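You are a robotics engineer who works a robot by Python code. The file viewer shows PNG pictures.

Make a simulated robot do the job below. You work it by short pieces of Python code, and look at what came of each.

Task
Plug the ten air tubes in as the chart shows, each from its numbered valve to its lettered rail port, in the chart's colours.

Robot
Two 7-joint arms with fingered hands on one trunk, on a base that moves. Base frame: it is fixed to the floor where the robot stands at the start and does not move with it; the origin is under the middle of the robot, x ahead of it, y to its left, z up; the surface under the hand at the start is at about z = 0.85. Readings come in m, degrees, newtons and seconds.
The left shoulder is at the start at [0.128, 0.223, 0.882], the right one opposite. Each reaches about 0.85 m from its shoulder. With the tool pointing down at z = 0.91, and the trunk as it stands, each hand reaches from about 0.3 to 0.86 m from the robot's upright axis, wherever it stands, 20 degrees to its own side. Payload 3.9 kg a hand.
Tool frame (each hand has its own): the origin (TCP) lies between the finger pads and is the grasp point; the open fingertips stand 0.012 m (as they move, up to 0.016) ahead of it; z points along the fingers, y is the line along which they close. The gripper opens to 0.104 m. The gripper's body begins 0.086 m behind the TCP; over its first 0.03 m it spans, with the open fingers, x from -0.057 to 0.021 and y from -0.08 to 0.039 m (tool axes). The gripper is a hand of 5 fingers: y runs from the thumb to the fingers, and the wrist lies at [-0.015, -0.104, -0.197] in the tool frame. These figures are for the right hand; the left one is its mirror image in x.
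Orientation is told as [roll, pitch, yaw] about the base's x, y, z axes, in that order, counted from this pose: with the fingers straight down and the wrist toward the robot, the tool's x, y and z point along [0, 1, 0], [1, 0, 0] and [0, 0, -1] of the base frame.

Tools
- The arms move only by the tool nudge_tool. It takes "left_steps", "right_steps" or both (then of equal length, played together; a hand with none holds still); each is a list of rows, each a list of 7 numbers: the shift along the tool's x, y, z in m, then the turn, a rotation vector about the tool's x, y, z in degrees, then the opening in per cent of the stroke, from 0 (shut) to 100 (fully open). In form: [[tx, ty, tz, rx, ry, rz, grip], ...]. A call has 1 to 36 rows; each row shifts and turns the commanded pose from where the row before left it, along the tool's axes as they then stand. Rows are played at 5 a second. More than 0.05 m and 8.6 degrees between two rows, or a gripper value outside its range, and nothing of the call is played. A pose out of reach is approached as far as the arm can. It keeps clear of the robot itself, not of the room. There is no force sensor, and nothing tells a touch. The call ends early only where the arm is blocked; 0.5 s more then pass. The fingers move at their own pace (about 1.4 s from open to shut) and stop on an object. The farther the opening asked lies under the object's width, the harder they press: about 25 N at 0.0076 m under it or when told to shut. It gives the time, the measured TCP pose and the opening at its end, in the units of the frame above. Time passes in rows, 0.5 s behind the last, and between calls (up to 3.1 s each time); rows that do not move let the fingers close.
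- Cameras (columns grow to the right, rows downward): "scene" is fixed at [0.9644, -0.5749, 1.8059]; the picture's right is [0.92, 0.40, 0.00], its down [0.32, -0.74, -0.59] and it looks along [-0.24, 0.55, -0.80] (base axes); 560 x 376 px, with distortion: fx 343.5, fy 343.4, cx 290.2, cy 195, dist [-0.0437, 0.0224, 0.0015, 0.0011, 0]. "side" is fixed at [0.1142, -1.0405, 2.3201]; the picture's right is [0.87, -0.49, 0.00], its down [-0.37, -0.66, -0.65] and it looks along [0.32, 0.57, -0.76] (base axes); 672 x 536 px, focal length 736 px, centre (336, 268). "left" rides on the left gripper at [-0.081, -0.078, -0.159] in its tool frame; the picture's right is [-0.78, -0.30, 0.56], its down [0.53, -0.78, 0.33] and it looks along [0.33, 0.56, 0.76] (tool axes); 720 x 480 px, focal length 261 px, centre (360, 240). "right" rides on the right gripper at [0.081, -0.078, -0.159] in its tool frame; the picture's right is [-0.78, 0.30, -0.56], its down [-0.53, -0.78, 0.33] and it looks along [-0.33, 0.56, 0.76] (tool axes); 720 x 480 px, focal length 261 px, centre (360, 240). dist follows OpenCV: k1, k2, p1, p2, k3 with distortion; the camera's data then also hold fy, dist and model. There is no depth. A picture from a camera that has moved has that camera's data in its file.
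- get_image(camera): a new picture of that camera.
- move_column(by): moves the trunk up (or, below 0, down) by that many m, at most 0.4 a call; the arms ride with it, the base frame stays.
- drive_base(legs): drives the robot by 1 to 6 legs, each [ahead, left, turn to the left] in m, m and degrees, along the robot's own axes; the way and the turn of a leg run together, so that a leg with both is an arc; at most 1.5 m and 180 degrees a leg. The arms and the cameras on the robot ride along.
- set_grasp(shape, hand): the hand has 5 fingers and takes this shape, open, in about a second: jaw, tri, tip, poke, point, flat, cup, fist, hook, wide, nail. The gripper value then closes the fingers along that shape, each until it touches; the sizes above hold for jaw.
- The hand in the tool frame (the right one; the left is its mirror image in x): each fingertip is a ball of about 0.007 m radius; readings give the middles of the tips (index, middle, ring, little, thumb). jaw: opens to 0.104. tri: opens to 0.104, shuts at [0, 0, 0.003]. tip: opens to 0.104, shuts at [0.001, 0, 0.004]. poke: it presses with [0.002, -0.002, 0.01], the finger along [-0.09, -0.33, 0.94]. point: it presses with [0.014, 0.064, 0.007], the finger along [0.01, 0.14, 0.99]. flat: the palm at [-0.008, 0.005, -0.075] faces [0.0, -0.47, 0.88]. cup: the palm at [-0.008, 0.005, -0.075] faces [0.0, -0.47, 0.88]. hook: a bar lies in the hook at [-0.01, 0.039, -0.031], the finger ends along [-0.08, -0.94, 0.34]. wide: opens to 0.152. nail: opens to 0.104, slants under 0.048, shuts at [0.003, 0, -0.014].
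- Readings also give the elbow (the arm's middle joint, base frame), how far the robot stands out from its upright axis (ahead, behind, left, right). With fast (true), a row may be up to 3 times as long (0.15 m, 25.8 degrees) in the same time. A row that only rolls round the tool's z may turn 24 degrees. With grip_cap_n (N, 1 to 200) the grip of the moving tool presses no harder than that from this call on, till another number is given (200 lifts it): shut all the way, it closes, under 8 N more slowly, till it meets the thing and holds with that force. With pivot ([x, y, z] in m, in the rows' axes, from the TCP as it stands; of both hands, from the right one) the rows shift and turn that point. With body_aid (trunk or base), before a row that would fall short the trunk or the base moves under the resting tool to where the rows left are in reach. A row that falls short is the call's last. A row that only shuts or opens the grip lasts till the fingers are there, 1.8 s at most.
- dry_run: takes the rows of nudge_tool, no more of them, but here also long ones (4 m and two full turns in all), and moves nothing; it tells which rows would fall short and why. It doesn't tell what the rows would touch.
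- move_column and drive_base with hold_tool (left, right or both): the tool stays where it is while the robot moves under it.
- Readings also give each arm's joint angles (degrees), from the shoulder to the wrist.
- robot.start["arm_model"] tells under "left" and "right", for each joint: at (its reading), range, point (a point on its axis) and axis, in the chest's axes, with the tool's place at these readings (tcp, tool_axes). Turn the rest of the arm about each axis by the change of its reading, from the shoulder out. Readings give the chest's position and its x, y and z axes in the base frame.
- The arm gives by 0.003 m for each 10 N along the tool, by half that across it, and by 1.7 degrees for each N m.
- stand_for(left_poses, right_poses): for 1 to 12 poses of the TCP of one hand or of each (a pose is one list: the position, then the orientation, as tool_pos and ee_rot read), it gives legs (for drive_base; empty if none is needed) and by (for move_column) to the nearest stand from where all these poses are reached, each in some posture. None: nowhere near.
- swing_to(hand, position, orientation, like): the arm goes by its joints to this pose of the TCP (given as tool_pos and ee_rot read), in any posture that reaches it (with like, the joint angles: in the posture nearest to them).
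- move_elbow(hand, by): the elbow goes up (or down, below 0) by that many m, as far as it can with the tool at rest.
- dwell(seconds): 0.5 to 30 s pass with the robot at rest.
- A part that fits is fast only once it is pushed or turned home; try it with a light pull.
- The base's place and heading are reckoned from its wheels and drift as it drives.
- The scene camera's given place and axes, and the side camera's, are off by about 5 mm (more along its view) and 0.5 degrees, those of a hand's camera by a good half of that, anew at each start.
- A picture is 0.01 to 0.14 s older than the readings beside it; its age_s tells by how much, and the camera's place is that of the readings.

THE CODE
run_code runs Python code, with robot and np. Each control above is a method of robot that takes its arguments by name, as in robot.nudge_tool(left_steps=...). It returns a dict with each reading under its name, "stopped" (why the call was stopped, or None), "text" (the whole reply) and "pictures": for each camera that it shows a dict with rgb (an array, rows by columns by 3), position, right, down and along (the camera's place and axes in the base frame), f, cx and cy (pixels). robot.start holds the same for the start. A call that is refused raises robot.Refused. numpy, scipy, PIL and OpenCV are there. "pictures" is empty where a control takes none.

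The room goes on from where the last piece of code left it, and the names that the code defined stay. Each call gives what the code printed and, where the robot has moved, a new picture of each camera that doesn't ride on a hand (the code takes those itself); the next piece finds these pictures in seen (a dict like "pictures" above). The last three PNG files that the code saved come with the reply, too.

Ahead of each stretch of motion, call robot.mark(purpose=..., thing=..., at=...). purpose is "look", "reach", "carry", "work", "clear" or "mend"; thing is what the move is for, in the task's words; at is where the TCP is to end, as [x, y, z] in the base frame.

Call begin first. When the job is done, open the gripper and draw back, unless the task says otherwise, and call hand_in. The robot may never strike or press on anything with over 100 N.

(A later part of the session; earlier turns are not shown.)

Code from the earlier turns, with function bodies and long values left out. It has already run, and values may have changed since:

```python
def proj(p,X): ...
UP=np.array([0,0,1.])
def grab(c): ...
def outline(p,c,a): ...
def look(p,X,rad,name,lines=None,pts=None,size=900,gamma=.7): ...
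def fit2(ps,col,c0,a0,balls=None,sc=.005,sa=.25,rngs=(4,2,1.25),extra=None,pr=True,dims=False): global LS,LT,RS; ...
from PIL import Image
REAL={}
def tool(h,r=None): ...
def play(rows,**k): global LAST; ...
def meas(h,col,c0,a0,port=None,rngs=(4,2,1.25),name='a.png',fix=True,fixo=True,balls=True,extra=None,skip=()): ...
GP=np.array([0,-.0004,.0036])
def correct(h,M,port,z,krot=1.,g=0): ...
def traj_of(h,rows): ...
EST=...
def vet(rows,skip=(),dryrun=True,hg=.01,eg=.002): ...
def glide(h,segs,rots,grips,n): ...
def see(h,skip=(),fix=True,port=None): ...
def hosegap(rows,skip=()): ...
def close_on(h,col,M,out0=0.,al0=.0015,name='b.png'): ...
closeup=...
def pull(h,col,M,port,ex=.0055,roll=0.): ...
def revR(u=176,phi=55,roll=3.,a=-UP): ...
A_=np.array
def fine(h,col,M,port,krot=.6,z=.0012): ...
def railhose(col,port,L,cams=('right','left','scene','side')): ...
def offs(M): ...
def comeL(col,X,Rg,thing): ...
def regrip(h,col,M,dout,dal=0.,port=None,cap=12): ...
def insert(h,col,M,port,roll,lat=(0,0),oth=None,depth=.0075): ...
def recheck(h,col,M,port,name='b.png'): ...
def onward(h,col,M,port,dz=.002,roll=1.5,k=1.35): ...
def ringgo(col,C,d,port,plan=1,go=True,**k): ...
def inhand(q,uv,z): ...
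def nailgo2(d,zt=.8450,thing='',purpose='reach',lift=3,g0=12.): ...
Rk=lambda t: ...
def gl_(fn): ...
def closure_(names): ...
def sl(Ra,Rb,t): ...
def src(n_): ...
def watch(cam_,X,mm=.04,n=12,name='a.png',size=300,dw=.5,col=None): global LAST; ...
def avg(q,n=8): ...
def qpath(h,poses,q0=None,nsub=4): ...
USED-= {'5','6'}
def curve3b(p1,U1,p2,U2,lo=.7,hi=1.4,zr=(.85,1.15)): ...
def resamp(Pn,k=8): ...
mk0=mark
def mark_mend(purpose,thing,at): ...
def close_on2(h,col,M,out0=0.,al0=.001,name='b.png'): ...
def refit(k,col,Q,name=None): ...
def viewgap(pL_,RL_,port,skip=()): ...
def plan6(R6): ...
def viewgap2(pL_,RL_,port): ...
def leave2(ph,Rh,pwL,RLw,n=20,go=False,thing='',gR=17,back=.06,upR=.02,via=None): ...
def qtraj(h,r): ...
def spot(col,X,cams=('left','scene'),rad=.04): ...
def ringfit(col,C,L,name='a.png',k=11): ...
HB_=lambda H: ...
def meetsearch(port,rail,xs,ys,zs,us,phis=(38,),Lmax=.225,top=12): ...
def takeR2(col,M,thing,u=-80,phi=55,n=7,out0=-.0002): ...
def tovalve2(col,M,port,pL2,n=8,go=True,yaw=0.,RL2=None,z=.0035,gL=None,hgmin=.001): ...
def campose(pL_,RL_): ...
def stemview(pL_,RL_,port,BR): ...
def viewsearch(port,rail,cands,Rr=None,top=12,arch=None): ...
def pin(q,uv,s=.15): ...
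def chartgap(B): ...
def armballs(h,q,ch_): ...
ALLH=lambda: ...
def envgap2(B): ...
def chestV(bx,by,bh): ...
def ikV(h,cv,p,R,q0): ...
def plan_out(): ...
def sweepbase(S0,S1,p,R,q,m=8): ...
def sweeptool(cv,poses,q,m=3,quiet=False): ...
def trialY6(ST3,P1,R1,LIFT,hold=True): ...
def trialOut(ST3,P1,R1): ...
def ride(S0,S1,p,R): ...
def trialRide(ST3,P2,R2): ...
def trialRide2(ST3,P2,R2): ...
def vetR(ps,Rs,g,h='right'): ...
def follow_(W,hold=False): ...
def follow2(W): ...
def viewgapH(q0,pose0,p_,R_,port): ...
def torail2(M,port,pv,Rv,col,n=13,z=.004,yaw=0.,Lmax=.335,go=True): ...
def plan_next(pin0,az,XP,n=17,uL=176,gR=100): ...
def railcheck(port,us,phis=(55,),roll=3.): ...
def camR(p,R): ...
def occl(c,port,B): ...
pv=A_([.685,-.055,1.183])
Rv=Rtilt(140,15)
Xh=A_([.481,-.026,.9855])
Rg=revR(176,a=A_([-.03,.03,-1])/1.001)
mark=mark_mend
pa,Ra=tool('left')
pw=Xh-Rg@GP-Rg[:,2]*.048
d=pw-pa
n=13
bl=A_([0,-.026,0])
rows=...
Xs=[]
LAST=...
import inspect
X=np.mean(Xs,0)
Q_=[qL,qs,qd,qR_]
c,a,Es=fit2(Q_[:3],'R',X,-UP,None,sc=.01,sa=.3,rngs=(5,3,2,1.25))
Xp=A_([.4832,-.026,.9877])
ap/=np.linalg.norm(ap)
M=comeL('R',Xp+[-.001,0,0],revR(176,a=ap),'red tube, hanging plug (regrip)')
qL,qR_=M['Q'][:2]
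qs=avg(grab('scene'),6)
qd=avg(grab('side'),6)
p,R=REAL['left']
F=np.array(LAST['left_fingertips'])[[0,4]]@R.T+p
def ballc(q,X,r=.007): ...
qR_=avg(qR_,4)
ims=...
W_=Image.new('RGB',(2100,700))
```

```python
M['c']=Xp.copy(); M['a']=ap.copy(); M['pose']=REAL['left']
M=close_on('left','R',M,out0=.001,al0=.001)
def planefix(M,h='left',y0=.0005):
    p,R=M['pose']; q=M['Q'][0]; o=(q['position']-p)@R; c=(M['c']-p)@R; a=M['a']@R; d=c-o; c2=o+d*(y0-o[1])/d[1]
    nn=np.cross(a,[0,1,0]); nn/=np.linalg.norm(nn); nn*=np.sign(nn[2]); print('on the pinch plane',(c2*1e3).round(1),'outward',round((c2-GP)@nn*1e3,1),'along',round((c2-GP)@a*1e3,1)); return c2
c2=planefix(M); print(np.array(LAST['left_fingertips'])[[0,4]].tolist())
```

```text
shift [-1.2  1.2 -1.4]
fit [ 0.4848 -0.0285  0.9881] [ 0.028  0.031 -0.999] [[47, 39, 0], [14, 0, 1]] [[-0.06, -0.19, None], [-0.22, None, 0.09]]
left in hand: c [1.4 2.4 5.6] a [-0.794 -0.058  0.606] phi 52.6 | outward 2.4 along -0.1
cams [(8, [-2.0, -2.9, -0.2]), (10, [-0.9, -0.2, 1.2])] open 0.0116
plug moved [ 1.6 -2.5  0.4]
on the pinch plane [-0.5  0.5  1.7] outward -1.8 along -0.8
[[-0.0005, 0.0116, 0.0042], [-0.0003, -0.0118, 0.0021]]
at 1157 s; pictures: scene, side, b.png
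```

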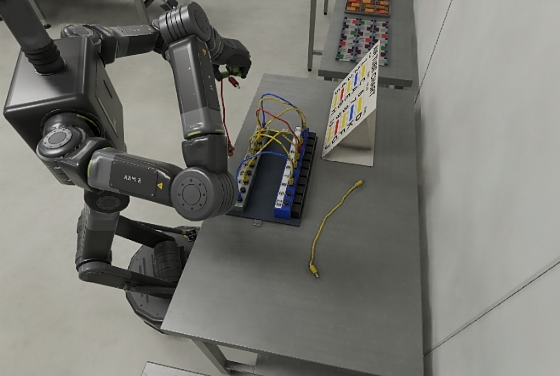

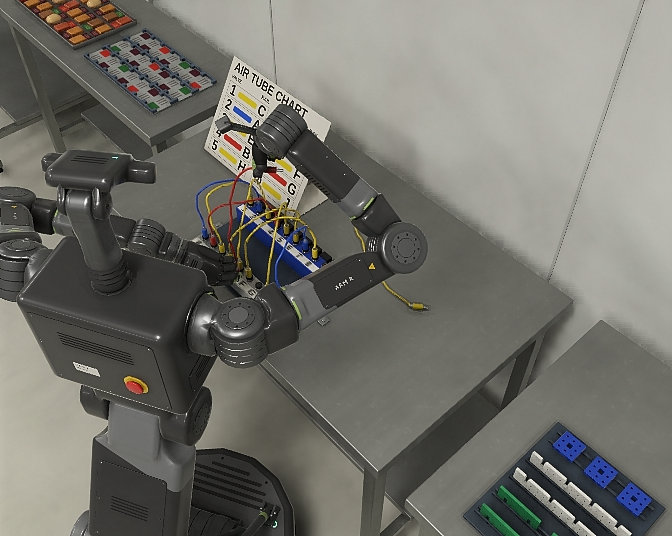

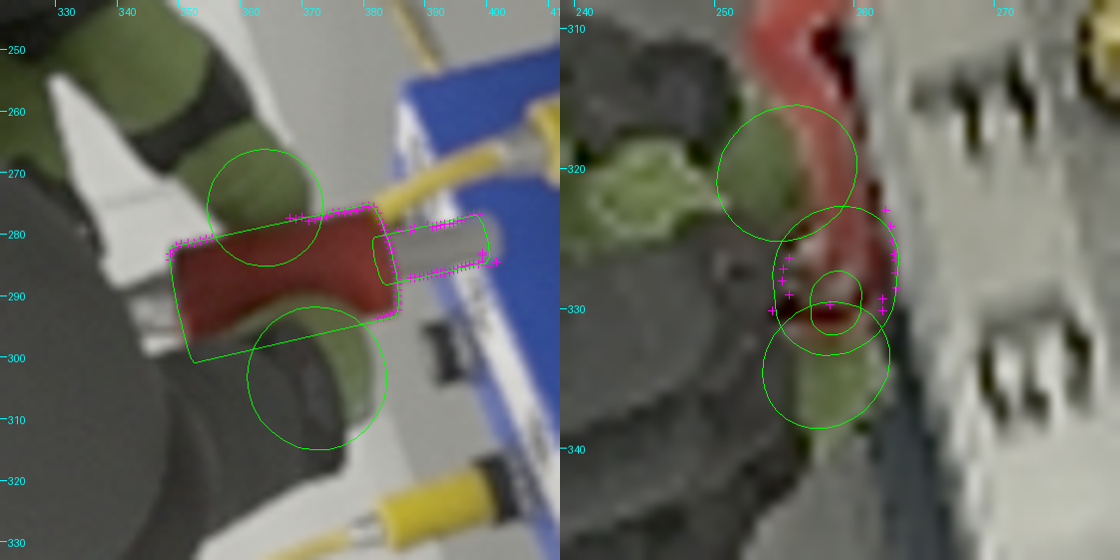

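```python
LAST=robot.dwell(seconds=.5)
M=meas('left','R',M['c'],M['a'],name='a.png'); F0=np.array(LAST['left_fingertips'])[[0,4]]; print(F0.tolist())
for y0 in(0.,.0007,.0015): planefix(M,y0=y0)
qL,qR_=M['Q'][:2]; qs=avg(grab('scene'),8); p,R=REAL['left']; F=F0@R.T+p; qR_=avg(qR_,6)
ims=[look(q,M['c'],.03*q['f']/np.linalg.norm(Xp-q['position']),None,size=700,gamma=.65,lines=outline(q,M['c'],M['a'])+[ballc(q,f_) for f_ in F]).resize((700,700)) for q in (qL,qs,qR_)]
W_=Image.new('RGB',(2100,700)); [W_.paste(i,(700*j,0)) for j,i in enumerate(ims)]; W_.save('d.png')
```

```text
fit [ 0.4837 -0.0275  0.9876] [-0.095  0.086 -0.992] [[65, 55, 0], [8, 0, 0]] [[-0.1, -0.19, None], [-0.31, None, None]]
left in hand: c [0.4 1.4 4.9] a [-0.861 -0.104  0.498] phi 59.9 | outward 1.3 along 0.1
cams [(8, [-2.0, -2.9, -0.2]), (10, [-0.9, -0.2, 1.2])] open 0.0112
[[-0.0005, 0.0116, 0.0042], [-0.0003, -0.0118, 0.0021]]
on the pinch plane [-1.1  0.   1.9] outward -2.0 along -0.0
on the pinch plane [-0.3  0.7  3.3] outward -0.4 along 0.0
on the pinch plane [0.5 1.5 5. ] outward 1.4 along 0.1
at 1157 s; pictures: scene, side, a.png
```

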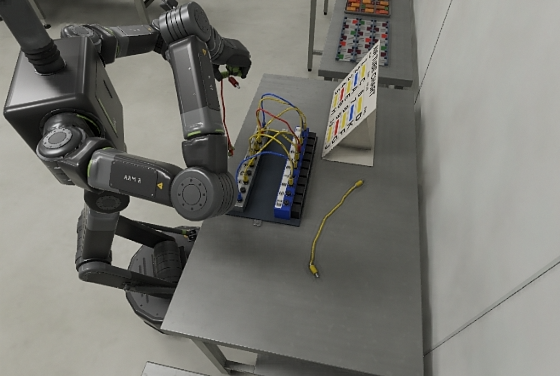

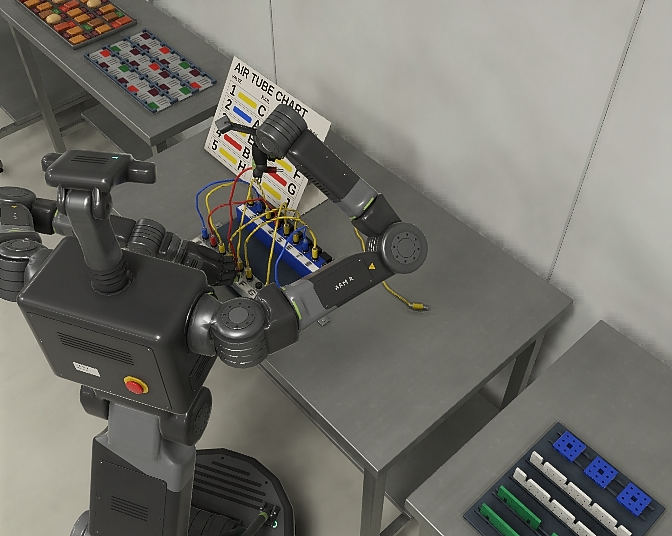

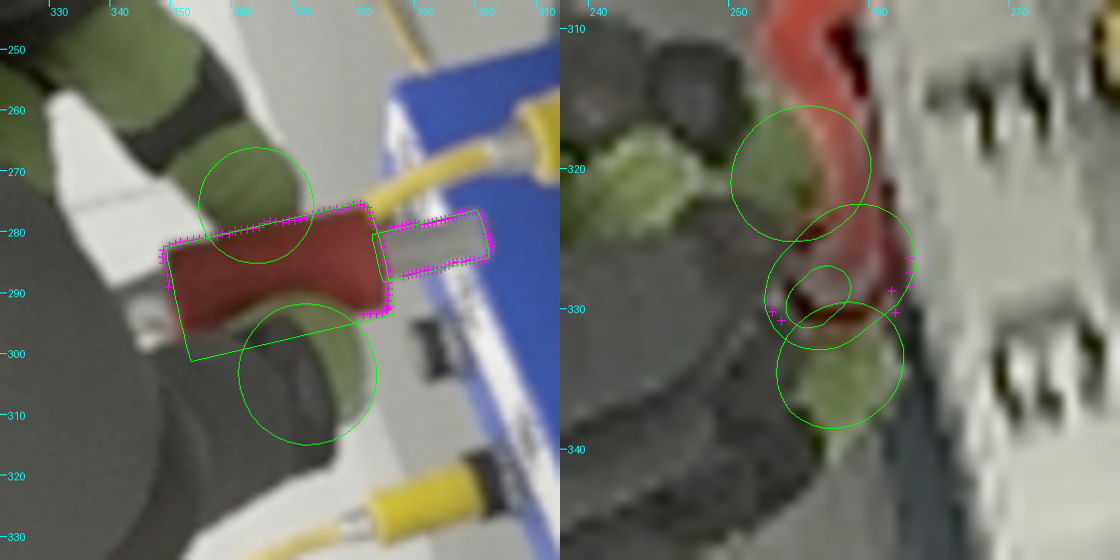

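View /workdir/runs/start0/d.png

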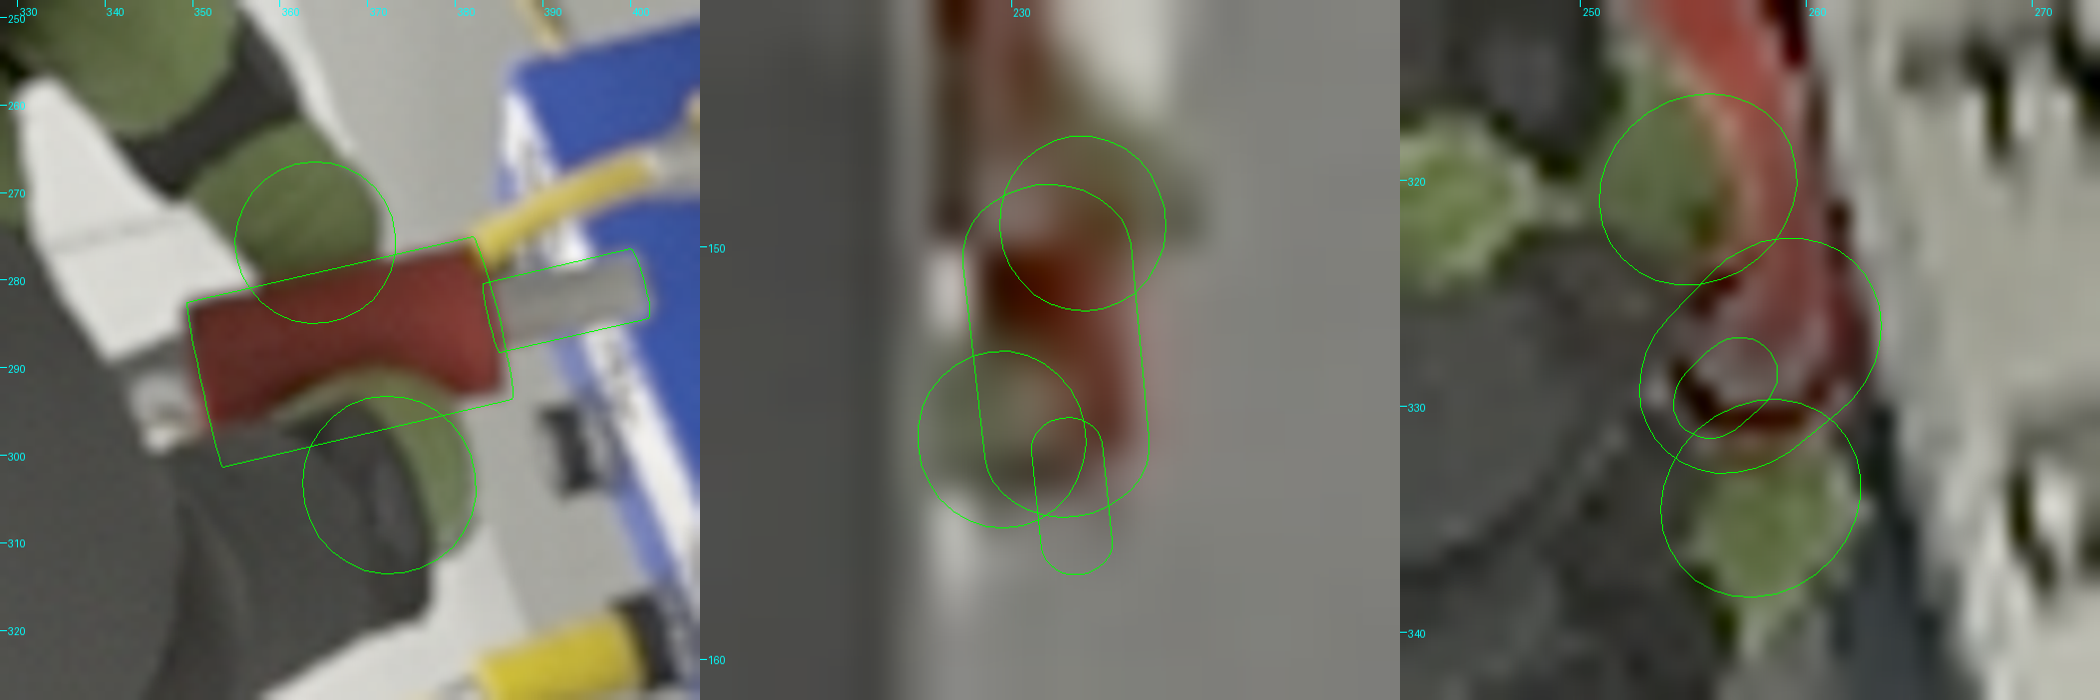

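```python
play({'left':[[0,0,0,0,0,0,0.]]*2},grip_cap_n=25); LAST=robot.dwell(seconds=.5)
M=meas('left','R',M['c'],ap,name='a.png'); F0=np.array(LAST['left_fingertips'])[[0,4]]; print(F0.tolist())
for y0 in(0.,.0007,.0015): planefix(M,y0=y0)
print(M['H'])
```

```text
fit [ 0.4858 -0.0292  0.9879] [ 0.121 -0.035 -0.992] [[38, 39, 0], [11, 0, 3]] [[-0.08, -0.12, None], [-0.18, None, -0.22]]
left in hand: c [1.9 3.  6.5] a [-0.731  0.001  0.682] phi 47.0 | outward 3.5 along 0.6
cams [(8, [-2.0, -2.8, -0.3]), (10, [-0.9, -0.3, 1.2])] open 0.009
[[-0.0005, 0.0116, 0.0042], [0.0002, -0.0108, 0.0018]]
on the pinch plane [-1.1  0.   0.4] outward -3.1 along -1.4
on the pinch plane [-0.4  0.7  1.8] outward -1.6 along -1.0
on the pinch plane [0.4 1.5 3.5] outward 0.2 along -0.4
(array([0.0019, 0.003 , 0.0065]), array([-0.7313,  0.0014,  0.6821]))
at 1159 s; pictures: scene, side, a.png
```

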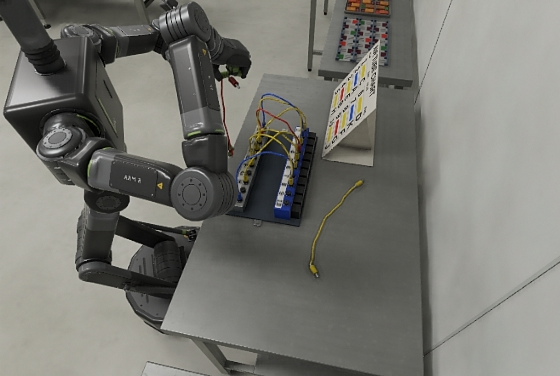

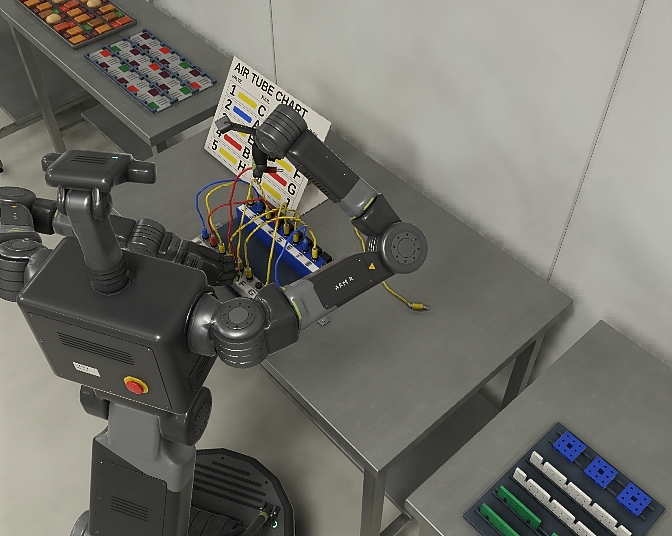

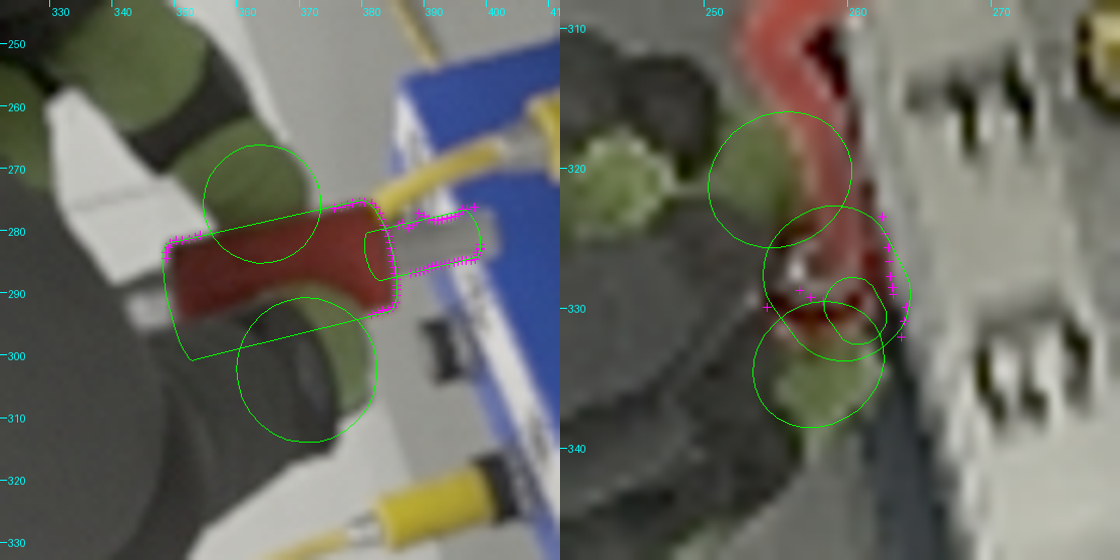

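```python
src('correct')
aH=A_([-.797,-.06,.601]); aH/=np.linalg.norm(aH); M['H']=(A_([.0002,.0012,.0042]),aH); p,R=M['pose']; M['c']=p+R@M['H'][0]; M['a']=R@aH
M0=M; pe,Re,_=correct('left',M0,'G',.004,krot=1.); u_=np.degrees(np.arctan2(-Re[1,2],-Re[0,2]))%360; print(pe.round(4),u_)
M=torail2(M0,'G',pv,Rv,'R',yaw=176.-u_,go=True); closeup(M,'G'); print(offs(M),np.array(LAST['left_fingertips'])[[0,4]].tolist())
```

```text
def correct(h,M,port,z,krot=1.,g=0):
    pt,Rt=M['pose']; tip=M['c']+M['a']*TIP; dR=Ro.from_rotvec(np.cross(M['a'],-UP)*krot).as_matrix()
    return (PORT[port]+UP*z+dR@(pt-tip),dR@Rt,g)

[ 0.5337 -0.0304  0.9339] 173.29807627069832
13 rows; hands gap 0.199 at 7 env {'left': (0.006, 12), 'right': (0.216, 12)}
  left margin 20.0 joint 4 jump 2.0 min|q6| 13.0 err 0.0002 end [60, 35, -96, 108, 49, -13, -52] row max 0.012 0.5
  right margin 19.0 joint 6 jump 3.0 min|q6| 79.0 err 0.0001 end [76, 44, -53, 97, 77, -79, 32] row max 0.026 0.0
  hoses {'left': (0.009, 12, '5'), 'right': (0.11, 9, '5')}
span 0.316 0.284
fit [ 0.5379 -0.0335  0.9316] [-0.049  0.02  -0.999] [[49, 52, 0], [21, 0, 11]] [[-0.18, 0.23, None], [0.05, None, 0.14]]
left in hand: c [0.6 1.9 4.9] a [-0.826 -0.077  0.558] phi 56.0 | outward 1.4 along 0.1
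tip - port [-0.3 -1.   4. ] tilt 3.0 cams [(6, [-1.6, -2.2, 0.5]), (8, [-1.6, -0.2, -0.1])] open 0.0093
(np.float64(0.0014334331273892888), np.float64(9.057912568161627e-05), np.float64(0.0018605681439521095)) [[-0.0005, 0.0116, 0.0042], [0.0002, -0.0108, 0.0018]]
at 1162 s; pictures: scene, side, a.png, b.png
```

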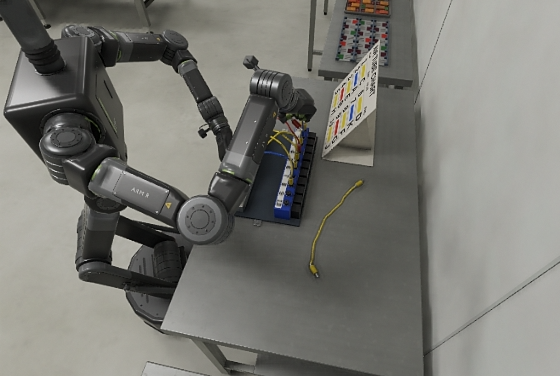

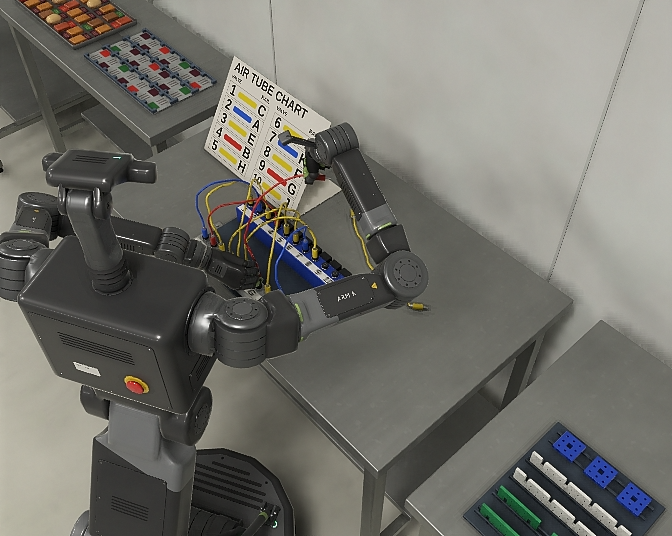

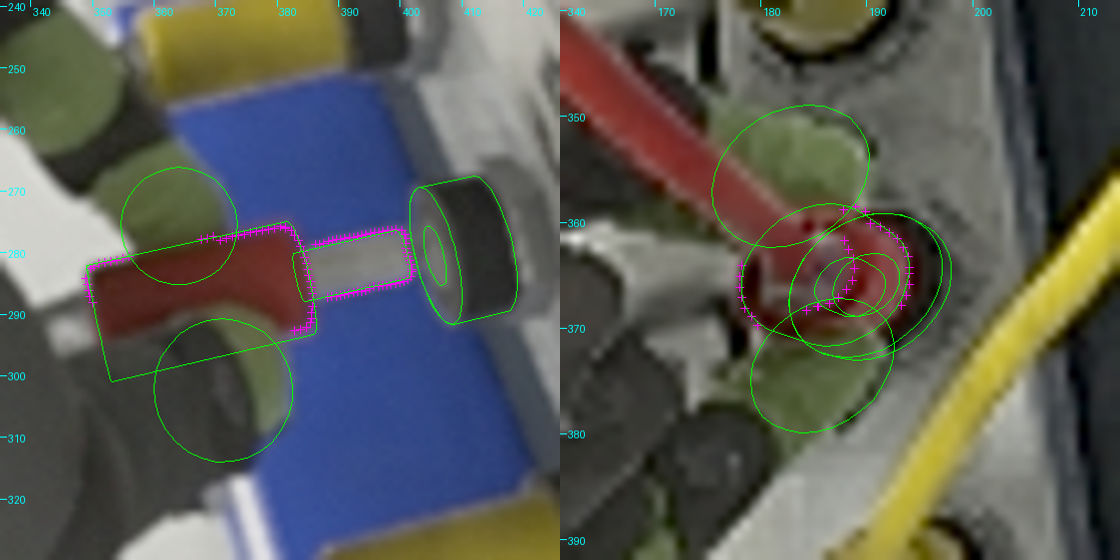

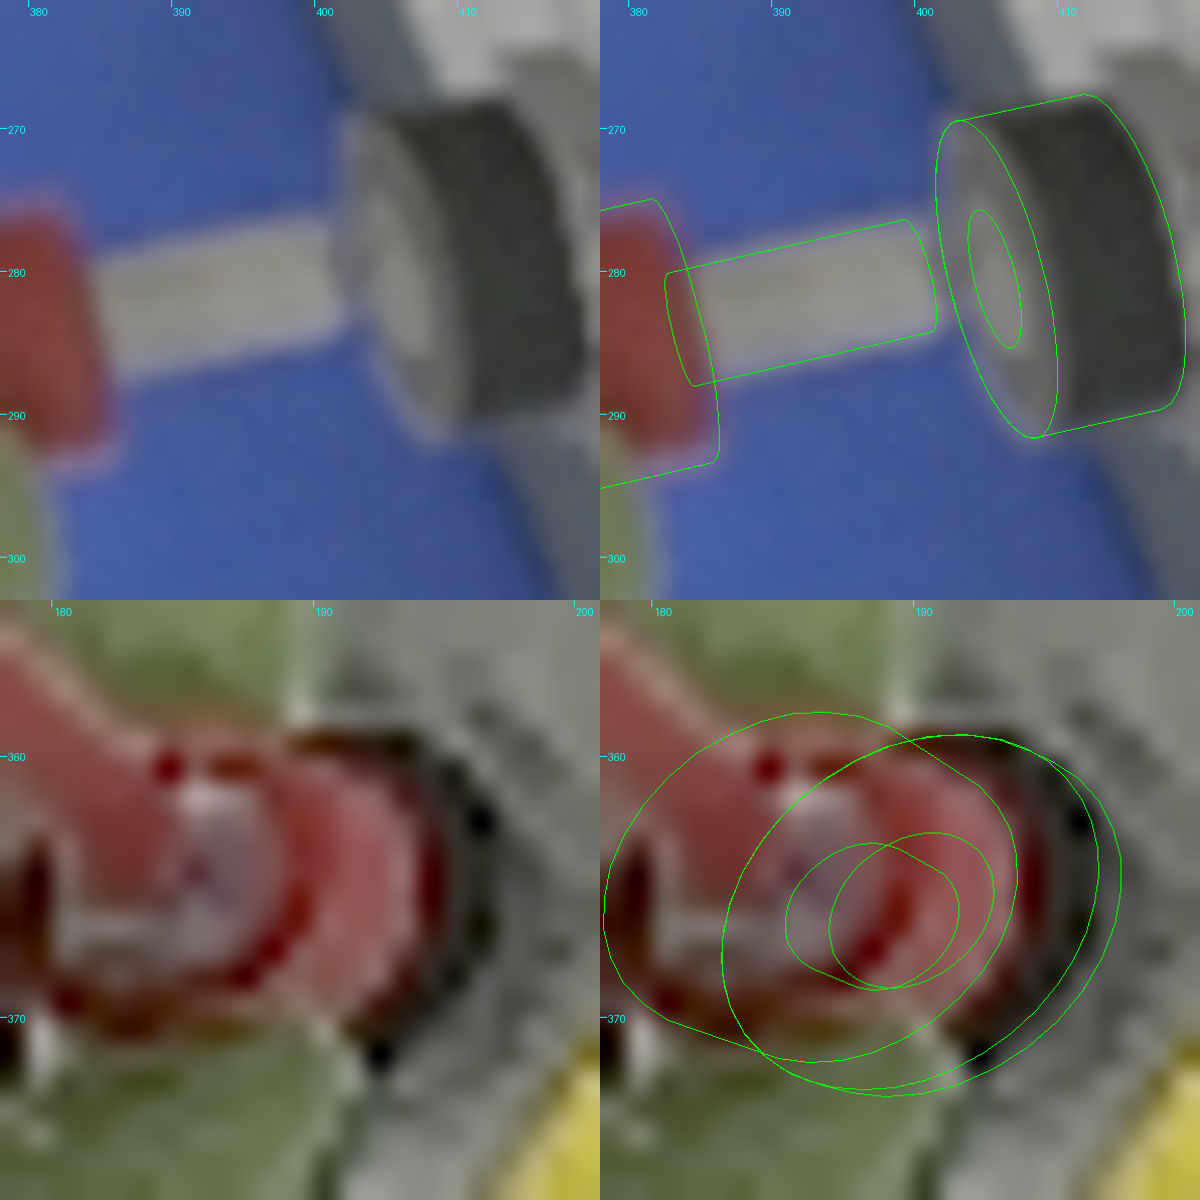

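```python
mark=mk0; mark('carry','red tube to port G',tool('left')[0]-UP*.003)
M=fine('left','R',M,'G'); closeup(M,'G'); print(offs(M), np.array(LAST['left_fingertips'])[[0,4]].tolist(),LAST['left_joint angles'])
```

```text
fit [ 0.5372 -0.0321  0.9286] [-0.01   0.004 -1.   ] [[46, 51, 0], [20, 0, 12]] [[-0.23, 0.14, None], [0.06, None, 0.23]]
left in hand: c [0.7 1.8 4.9] a [-0.818 -0.07   0.571] phi 55.1 | outward 1.5 along -0.0
tip - port [-0.1  0.   1. ] tilt 0.6 cams [(6, [-0.8, -1.8, -0.7]), (8, [-1.8, -0.3, -0.1])] open 0.0093
(np.float64(0.0014510795383777446), np.float64(-1.2177307522468562e-05), np.float64(0.0018419945311532655)) [[-0.0005, 0.0116, 0.0042], [0.0002, -0.0108, 0.0018]] [58.8, 35.7, -95.8, 107.9, 47.1, -11.4, -52.2]
at 1163 s; pictures: scene, side, a.png, b.png
```

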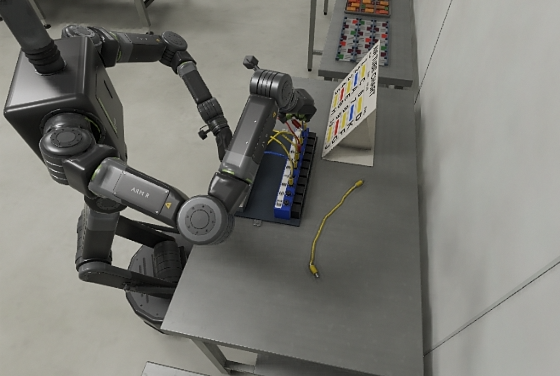

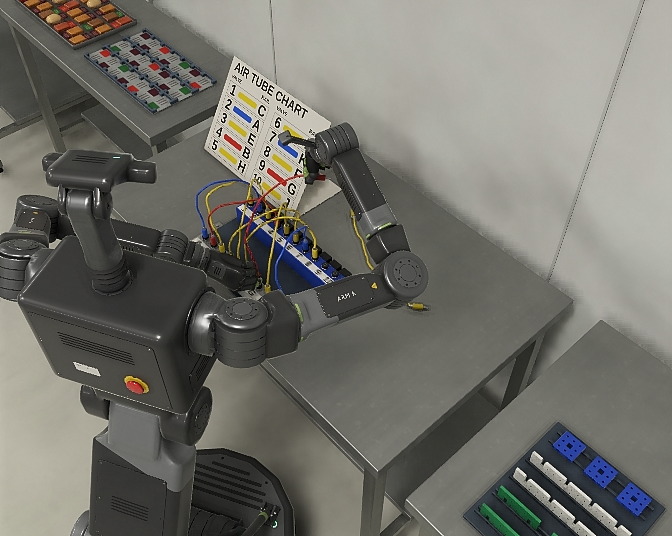

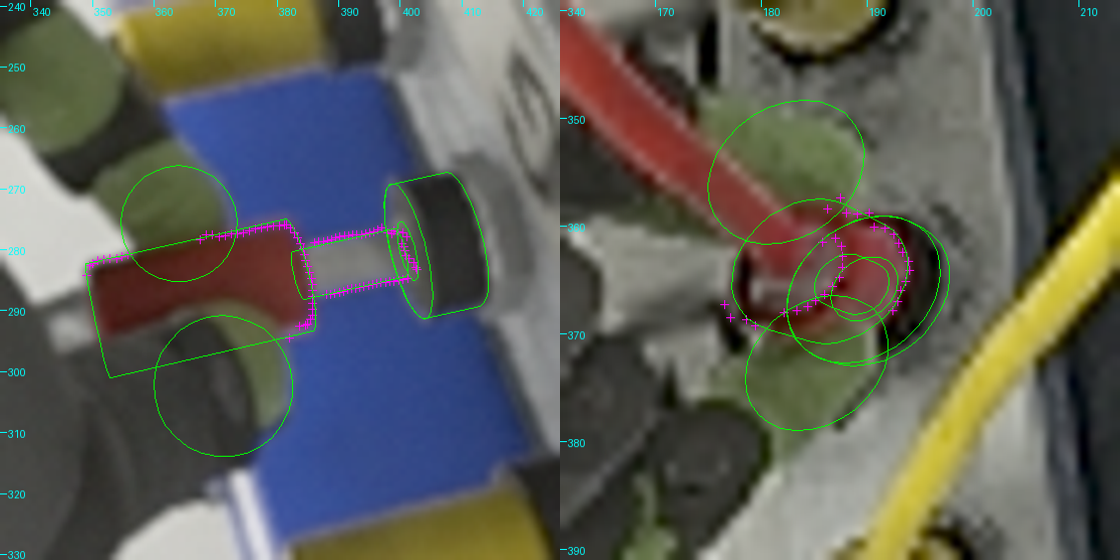

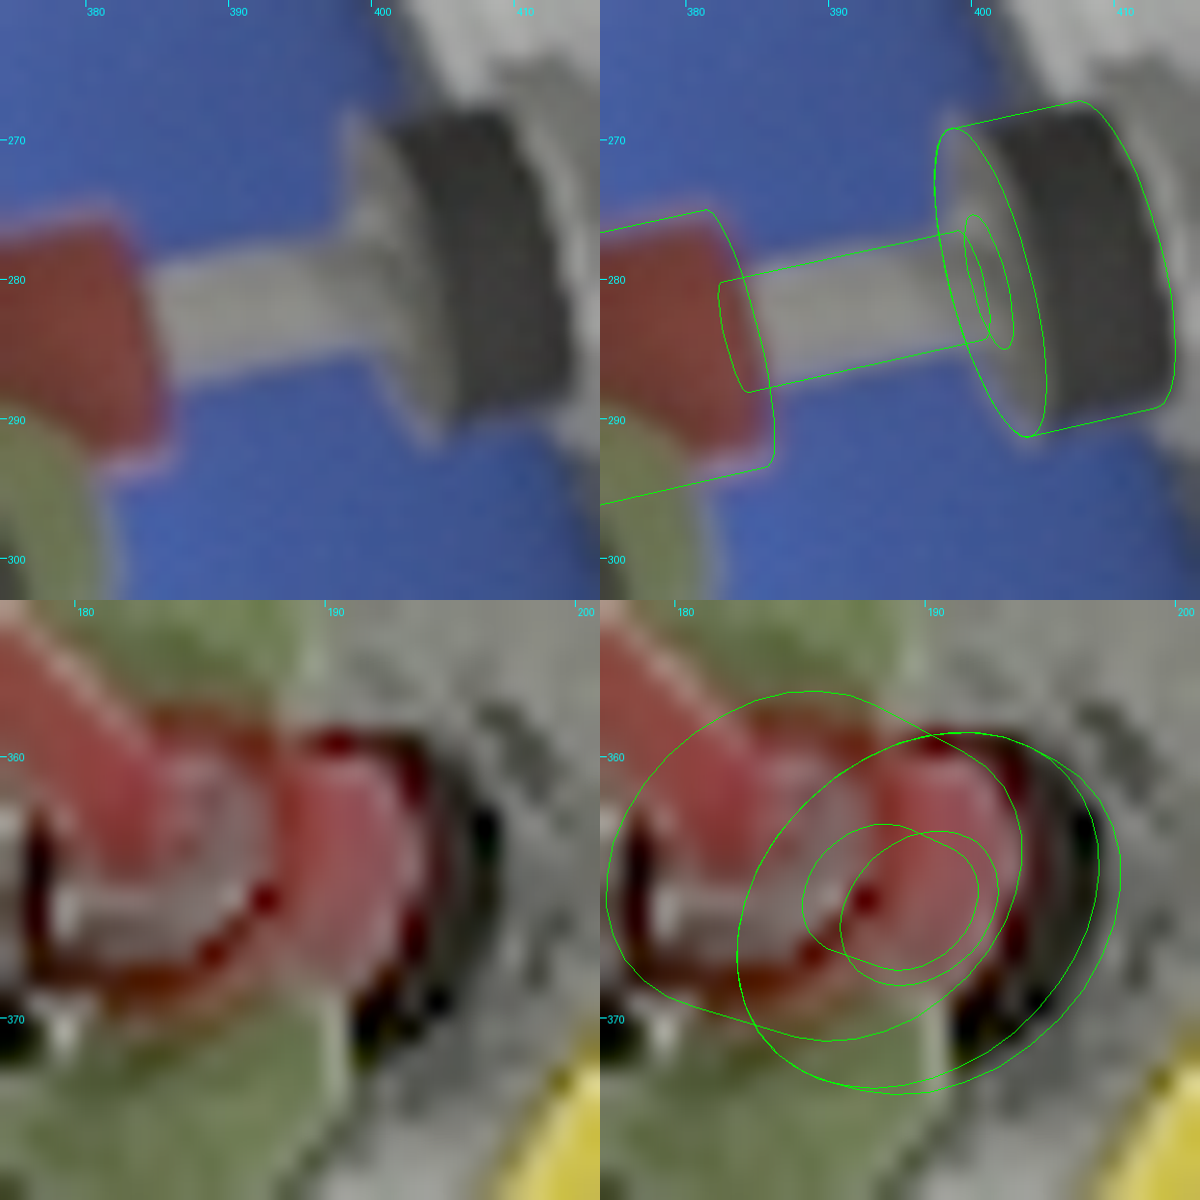

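```python
M=insert('left','R',M,'G',6,lat=(-.0006,.0013)); print(offs(M),LAST['left_joint angles'])
```

```text
fit [ 0.5379 -0.032   0.9225] [-0.026  0.013 -1.   ] [[46, 17, 0], [25, 0, 11]] [[-0.03, -0.11, None], [-0.09, None, 0.14]]
left in hand: c [1.3 1.9 4.9] a [-0.826 -0.098  0.554] phi 56.1 | outward 1.8 along -0.6
tip - port [ 0.2  0.3 -5.1] tilt 1.7 cams [(5, [-1.6, -1.2, -0.8]), (9, [-1.6, -0.2, -0.1])] open 0.0093
give [ 0.2 -0.2  1.9] turn [-0.23 -0.17  0.36]
push 15.2
hands gap 0.234
fit [ 0.5375 -0.0319  0.9148] [-0.017  0.018 -1.   ] [[44, 0, 0], [23, 0, 10]] [[0.01, None, None], [0.03, None, 0.04]]
left in hand: c [3.5 2.6 4.6] a [-0.816 -0.198  0.543] phi 56.4 | outward 2.8 along -2.9
tip - port [ -0.    0.6 -12.8] tilt 1.4 cams [(4, [-1.8, -1.4, -0.1]), (11, [-0.4, -1.7, 0.8])] open 0.0092
give [-0.6 -1.1  7. ] turn [-0.67 -0.8   0.21]
[[-0.0005, 0.0116, 0.0042], [0.0014, -0.0101, 0.0012]]
(np.float64(0.002782904921714346), np.float64(-0.0029140391313672424), np.float64(0.0026184443938147882)) [60.6, 35.1, -102.7, 102.7, 50.2, 1.9, -51.4]
at 1166 s; pictures: scene, side, b.png
```

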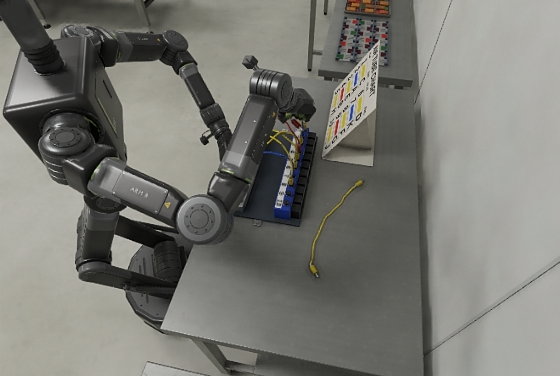

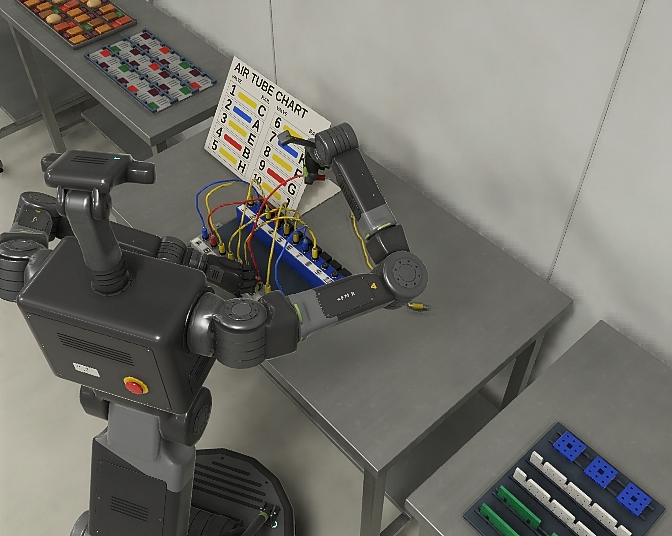

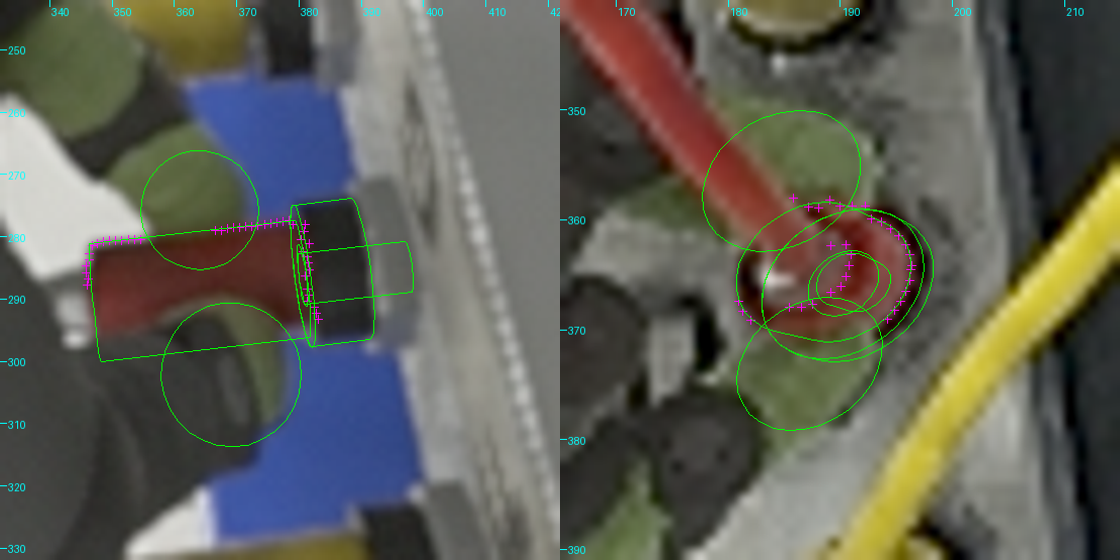

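```python
M=pull('left','R',M,'G',ex=.005,roll=-6); print(offs(M),LAST['left_joint angles'],np.array(LAST['left_fingertips'])[[0,4]].tolist())
```

```text
fit [ 0.5372 -0.0309  0.9147] [-0.005 -0.027 -1.   ] [[42, 0, 0], [23, 0, 11]] [[-0.03, None, None], [-0.09, None, -0.12]]
left in hand: c [0.4 1.4 5.3] a [-0.816 -0.042  0.576] phi 54.8 | outward 1.6 along 0.6
tip - port [  0.1   0.4 -12.9] tilt 1.6 cams [(5, [-0.2, -2.5, 1.4]), (11, [-0.6, -1.0, 1.0])] open 0.0087
give [ 0.4 -0.9 -1.7] turn [-0.19 -0.05  0.05]
(np.float64(0.0016354074542291608), np.float64(0.0005602246102059176), np.float64(0.001390719420778598)) [57.8, 35.4, -96.6, 106.1, 46.7, -9.3, -52.9] [[-0.0011, 0.0108, 0.0033], [-0.0012, -0.0112, 0.002]]
at 1167 s; pictures: scene, side, c.png
```

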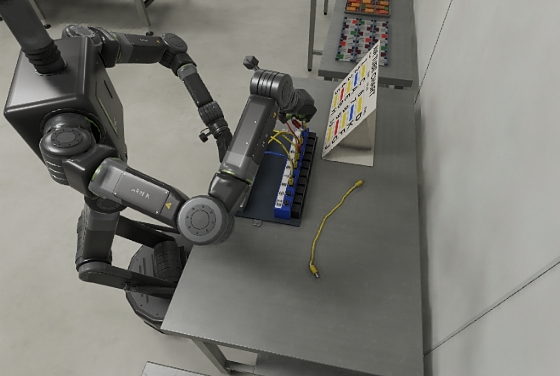

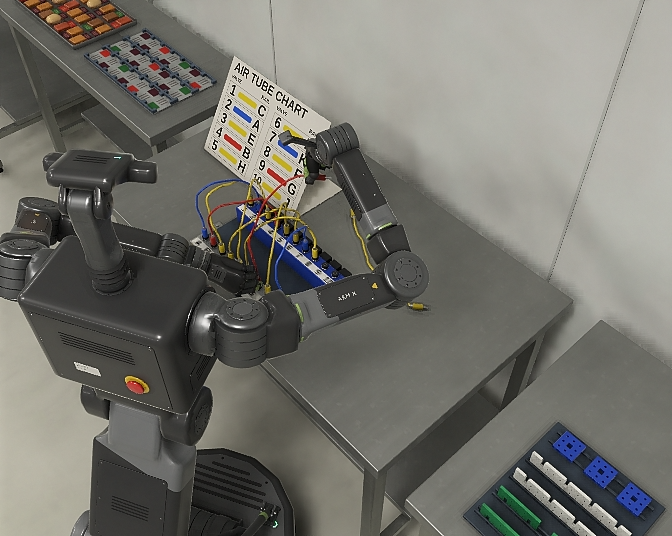

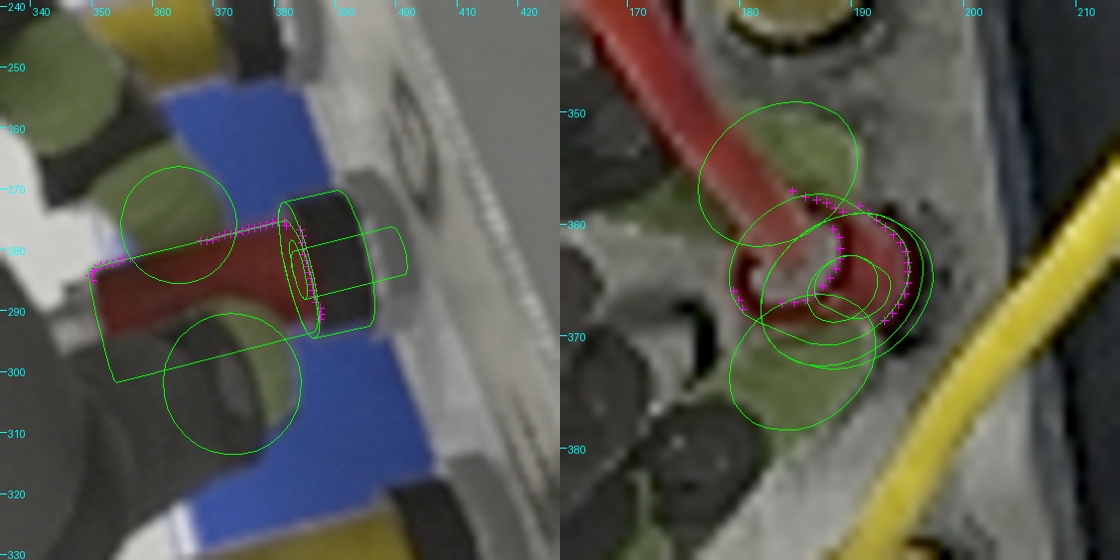

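```python
USED.add('G')
C=railhose('R','G',.34); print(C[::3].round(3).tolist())
for u in (165,170):
    print('u',u); ringgo('R',C,.11,'G',plan=2,u=u,go=False)
src('hosefit')
```

```text
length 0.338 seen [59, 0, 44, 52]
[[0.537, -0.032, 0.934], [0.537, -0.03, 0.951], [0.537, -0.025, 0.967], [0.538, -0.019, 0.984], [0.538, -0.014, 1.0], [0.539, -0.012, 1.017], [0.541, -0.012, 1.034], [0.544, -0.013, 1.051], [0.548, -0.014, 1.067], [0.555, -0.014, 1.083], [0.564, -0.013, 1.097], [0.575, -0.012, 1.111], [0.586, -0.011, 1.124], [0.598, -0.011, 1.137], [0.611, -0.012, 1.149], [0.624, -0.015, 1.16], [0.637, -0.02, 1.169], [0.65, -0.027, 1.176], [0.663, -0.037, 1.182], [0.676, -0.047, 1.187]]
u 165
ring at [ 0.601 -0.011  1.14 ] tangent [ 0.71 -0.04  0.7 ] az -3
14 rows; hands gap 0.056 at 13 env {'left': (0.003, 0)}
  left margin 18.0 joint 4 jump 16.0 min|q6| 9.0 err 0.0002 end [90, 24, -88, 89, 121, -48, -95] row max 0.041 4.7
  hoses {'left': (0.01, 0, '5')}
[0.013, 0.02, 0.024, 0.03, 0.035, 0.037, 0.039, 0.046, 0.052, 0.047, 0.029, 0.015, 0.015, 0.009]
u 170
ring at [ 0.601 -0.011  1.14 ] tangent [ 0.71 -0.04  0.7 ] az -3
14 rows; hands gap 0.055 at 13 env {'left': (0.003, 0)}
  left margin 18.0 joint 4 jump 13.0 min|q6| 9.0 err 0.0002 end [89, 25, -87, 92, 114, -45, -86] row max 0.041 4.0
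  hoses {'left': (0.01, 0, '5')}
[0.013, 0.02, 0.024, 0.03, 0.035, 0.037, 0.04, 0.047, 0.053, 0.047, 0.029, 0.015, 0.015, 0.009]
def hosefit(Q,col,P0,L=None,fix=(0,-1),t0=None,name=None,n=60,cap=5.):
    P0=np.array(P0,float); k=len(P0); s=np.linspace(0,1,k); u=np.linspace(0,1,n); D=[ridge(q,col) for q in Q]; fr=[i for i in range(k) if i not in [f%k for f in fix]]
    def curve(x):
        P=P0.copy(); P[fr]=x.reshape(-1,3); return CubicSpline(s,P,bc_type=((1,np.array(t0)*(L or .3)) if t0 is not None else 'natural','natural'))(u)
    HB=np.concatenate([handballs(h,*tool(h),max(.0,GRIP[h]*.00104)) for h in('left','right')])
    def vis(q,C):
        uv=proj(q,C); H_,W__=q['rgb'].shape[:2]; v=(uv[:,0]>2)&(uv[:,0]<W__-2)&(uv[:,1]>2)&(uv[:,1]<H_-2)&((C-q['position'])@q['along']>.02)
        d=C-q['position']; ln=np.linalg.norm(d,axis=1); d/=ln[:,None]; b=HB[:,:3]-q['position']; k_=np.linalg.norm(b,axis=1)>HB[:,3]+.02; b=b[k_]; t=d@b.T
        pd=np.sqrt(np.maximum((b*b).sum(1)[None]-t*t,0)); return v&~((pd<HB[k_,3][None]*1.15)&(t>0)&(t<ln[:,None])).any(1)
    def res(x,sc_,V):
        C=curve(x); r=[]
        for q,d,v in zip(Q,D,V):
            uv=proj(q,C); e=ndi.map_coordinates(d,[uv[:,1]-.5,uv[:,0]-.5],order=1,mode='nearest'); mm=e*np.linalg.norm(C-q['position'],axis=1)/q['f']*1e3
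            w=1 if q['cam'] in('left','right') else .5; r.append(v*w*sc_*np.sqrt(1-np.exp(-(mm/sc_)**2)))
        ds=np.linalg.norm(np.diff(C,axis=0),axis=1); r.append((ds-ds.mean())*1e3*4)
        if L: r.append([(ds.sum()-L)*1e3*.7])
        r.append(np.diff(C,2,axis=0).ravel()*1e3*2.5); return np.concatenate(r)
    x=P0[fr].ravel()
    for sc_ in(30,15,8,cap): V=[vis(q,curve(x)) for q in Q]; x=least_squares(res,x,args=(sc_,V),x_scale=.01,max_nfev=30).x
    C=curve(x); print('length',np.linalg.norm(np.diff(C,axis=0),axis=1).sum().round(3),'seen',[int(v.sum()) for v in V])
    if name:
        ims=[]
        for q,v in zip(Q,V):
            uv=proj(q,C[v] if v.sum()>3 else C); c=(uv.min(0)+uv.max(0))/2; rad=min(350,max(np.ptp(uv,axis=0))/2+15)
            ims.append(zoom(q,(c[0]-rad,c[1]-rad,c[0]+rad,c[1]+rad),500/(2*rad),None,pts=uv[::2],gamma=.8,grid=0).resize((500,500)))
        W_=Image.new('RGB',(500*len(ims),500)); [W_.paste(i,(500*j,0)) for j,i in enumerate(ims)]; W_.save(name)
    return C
at 1167 s; pictures: scene, side, a.png
```

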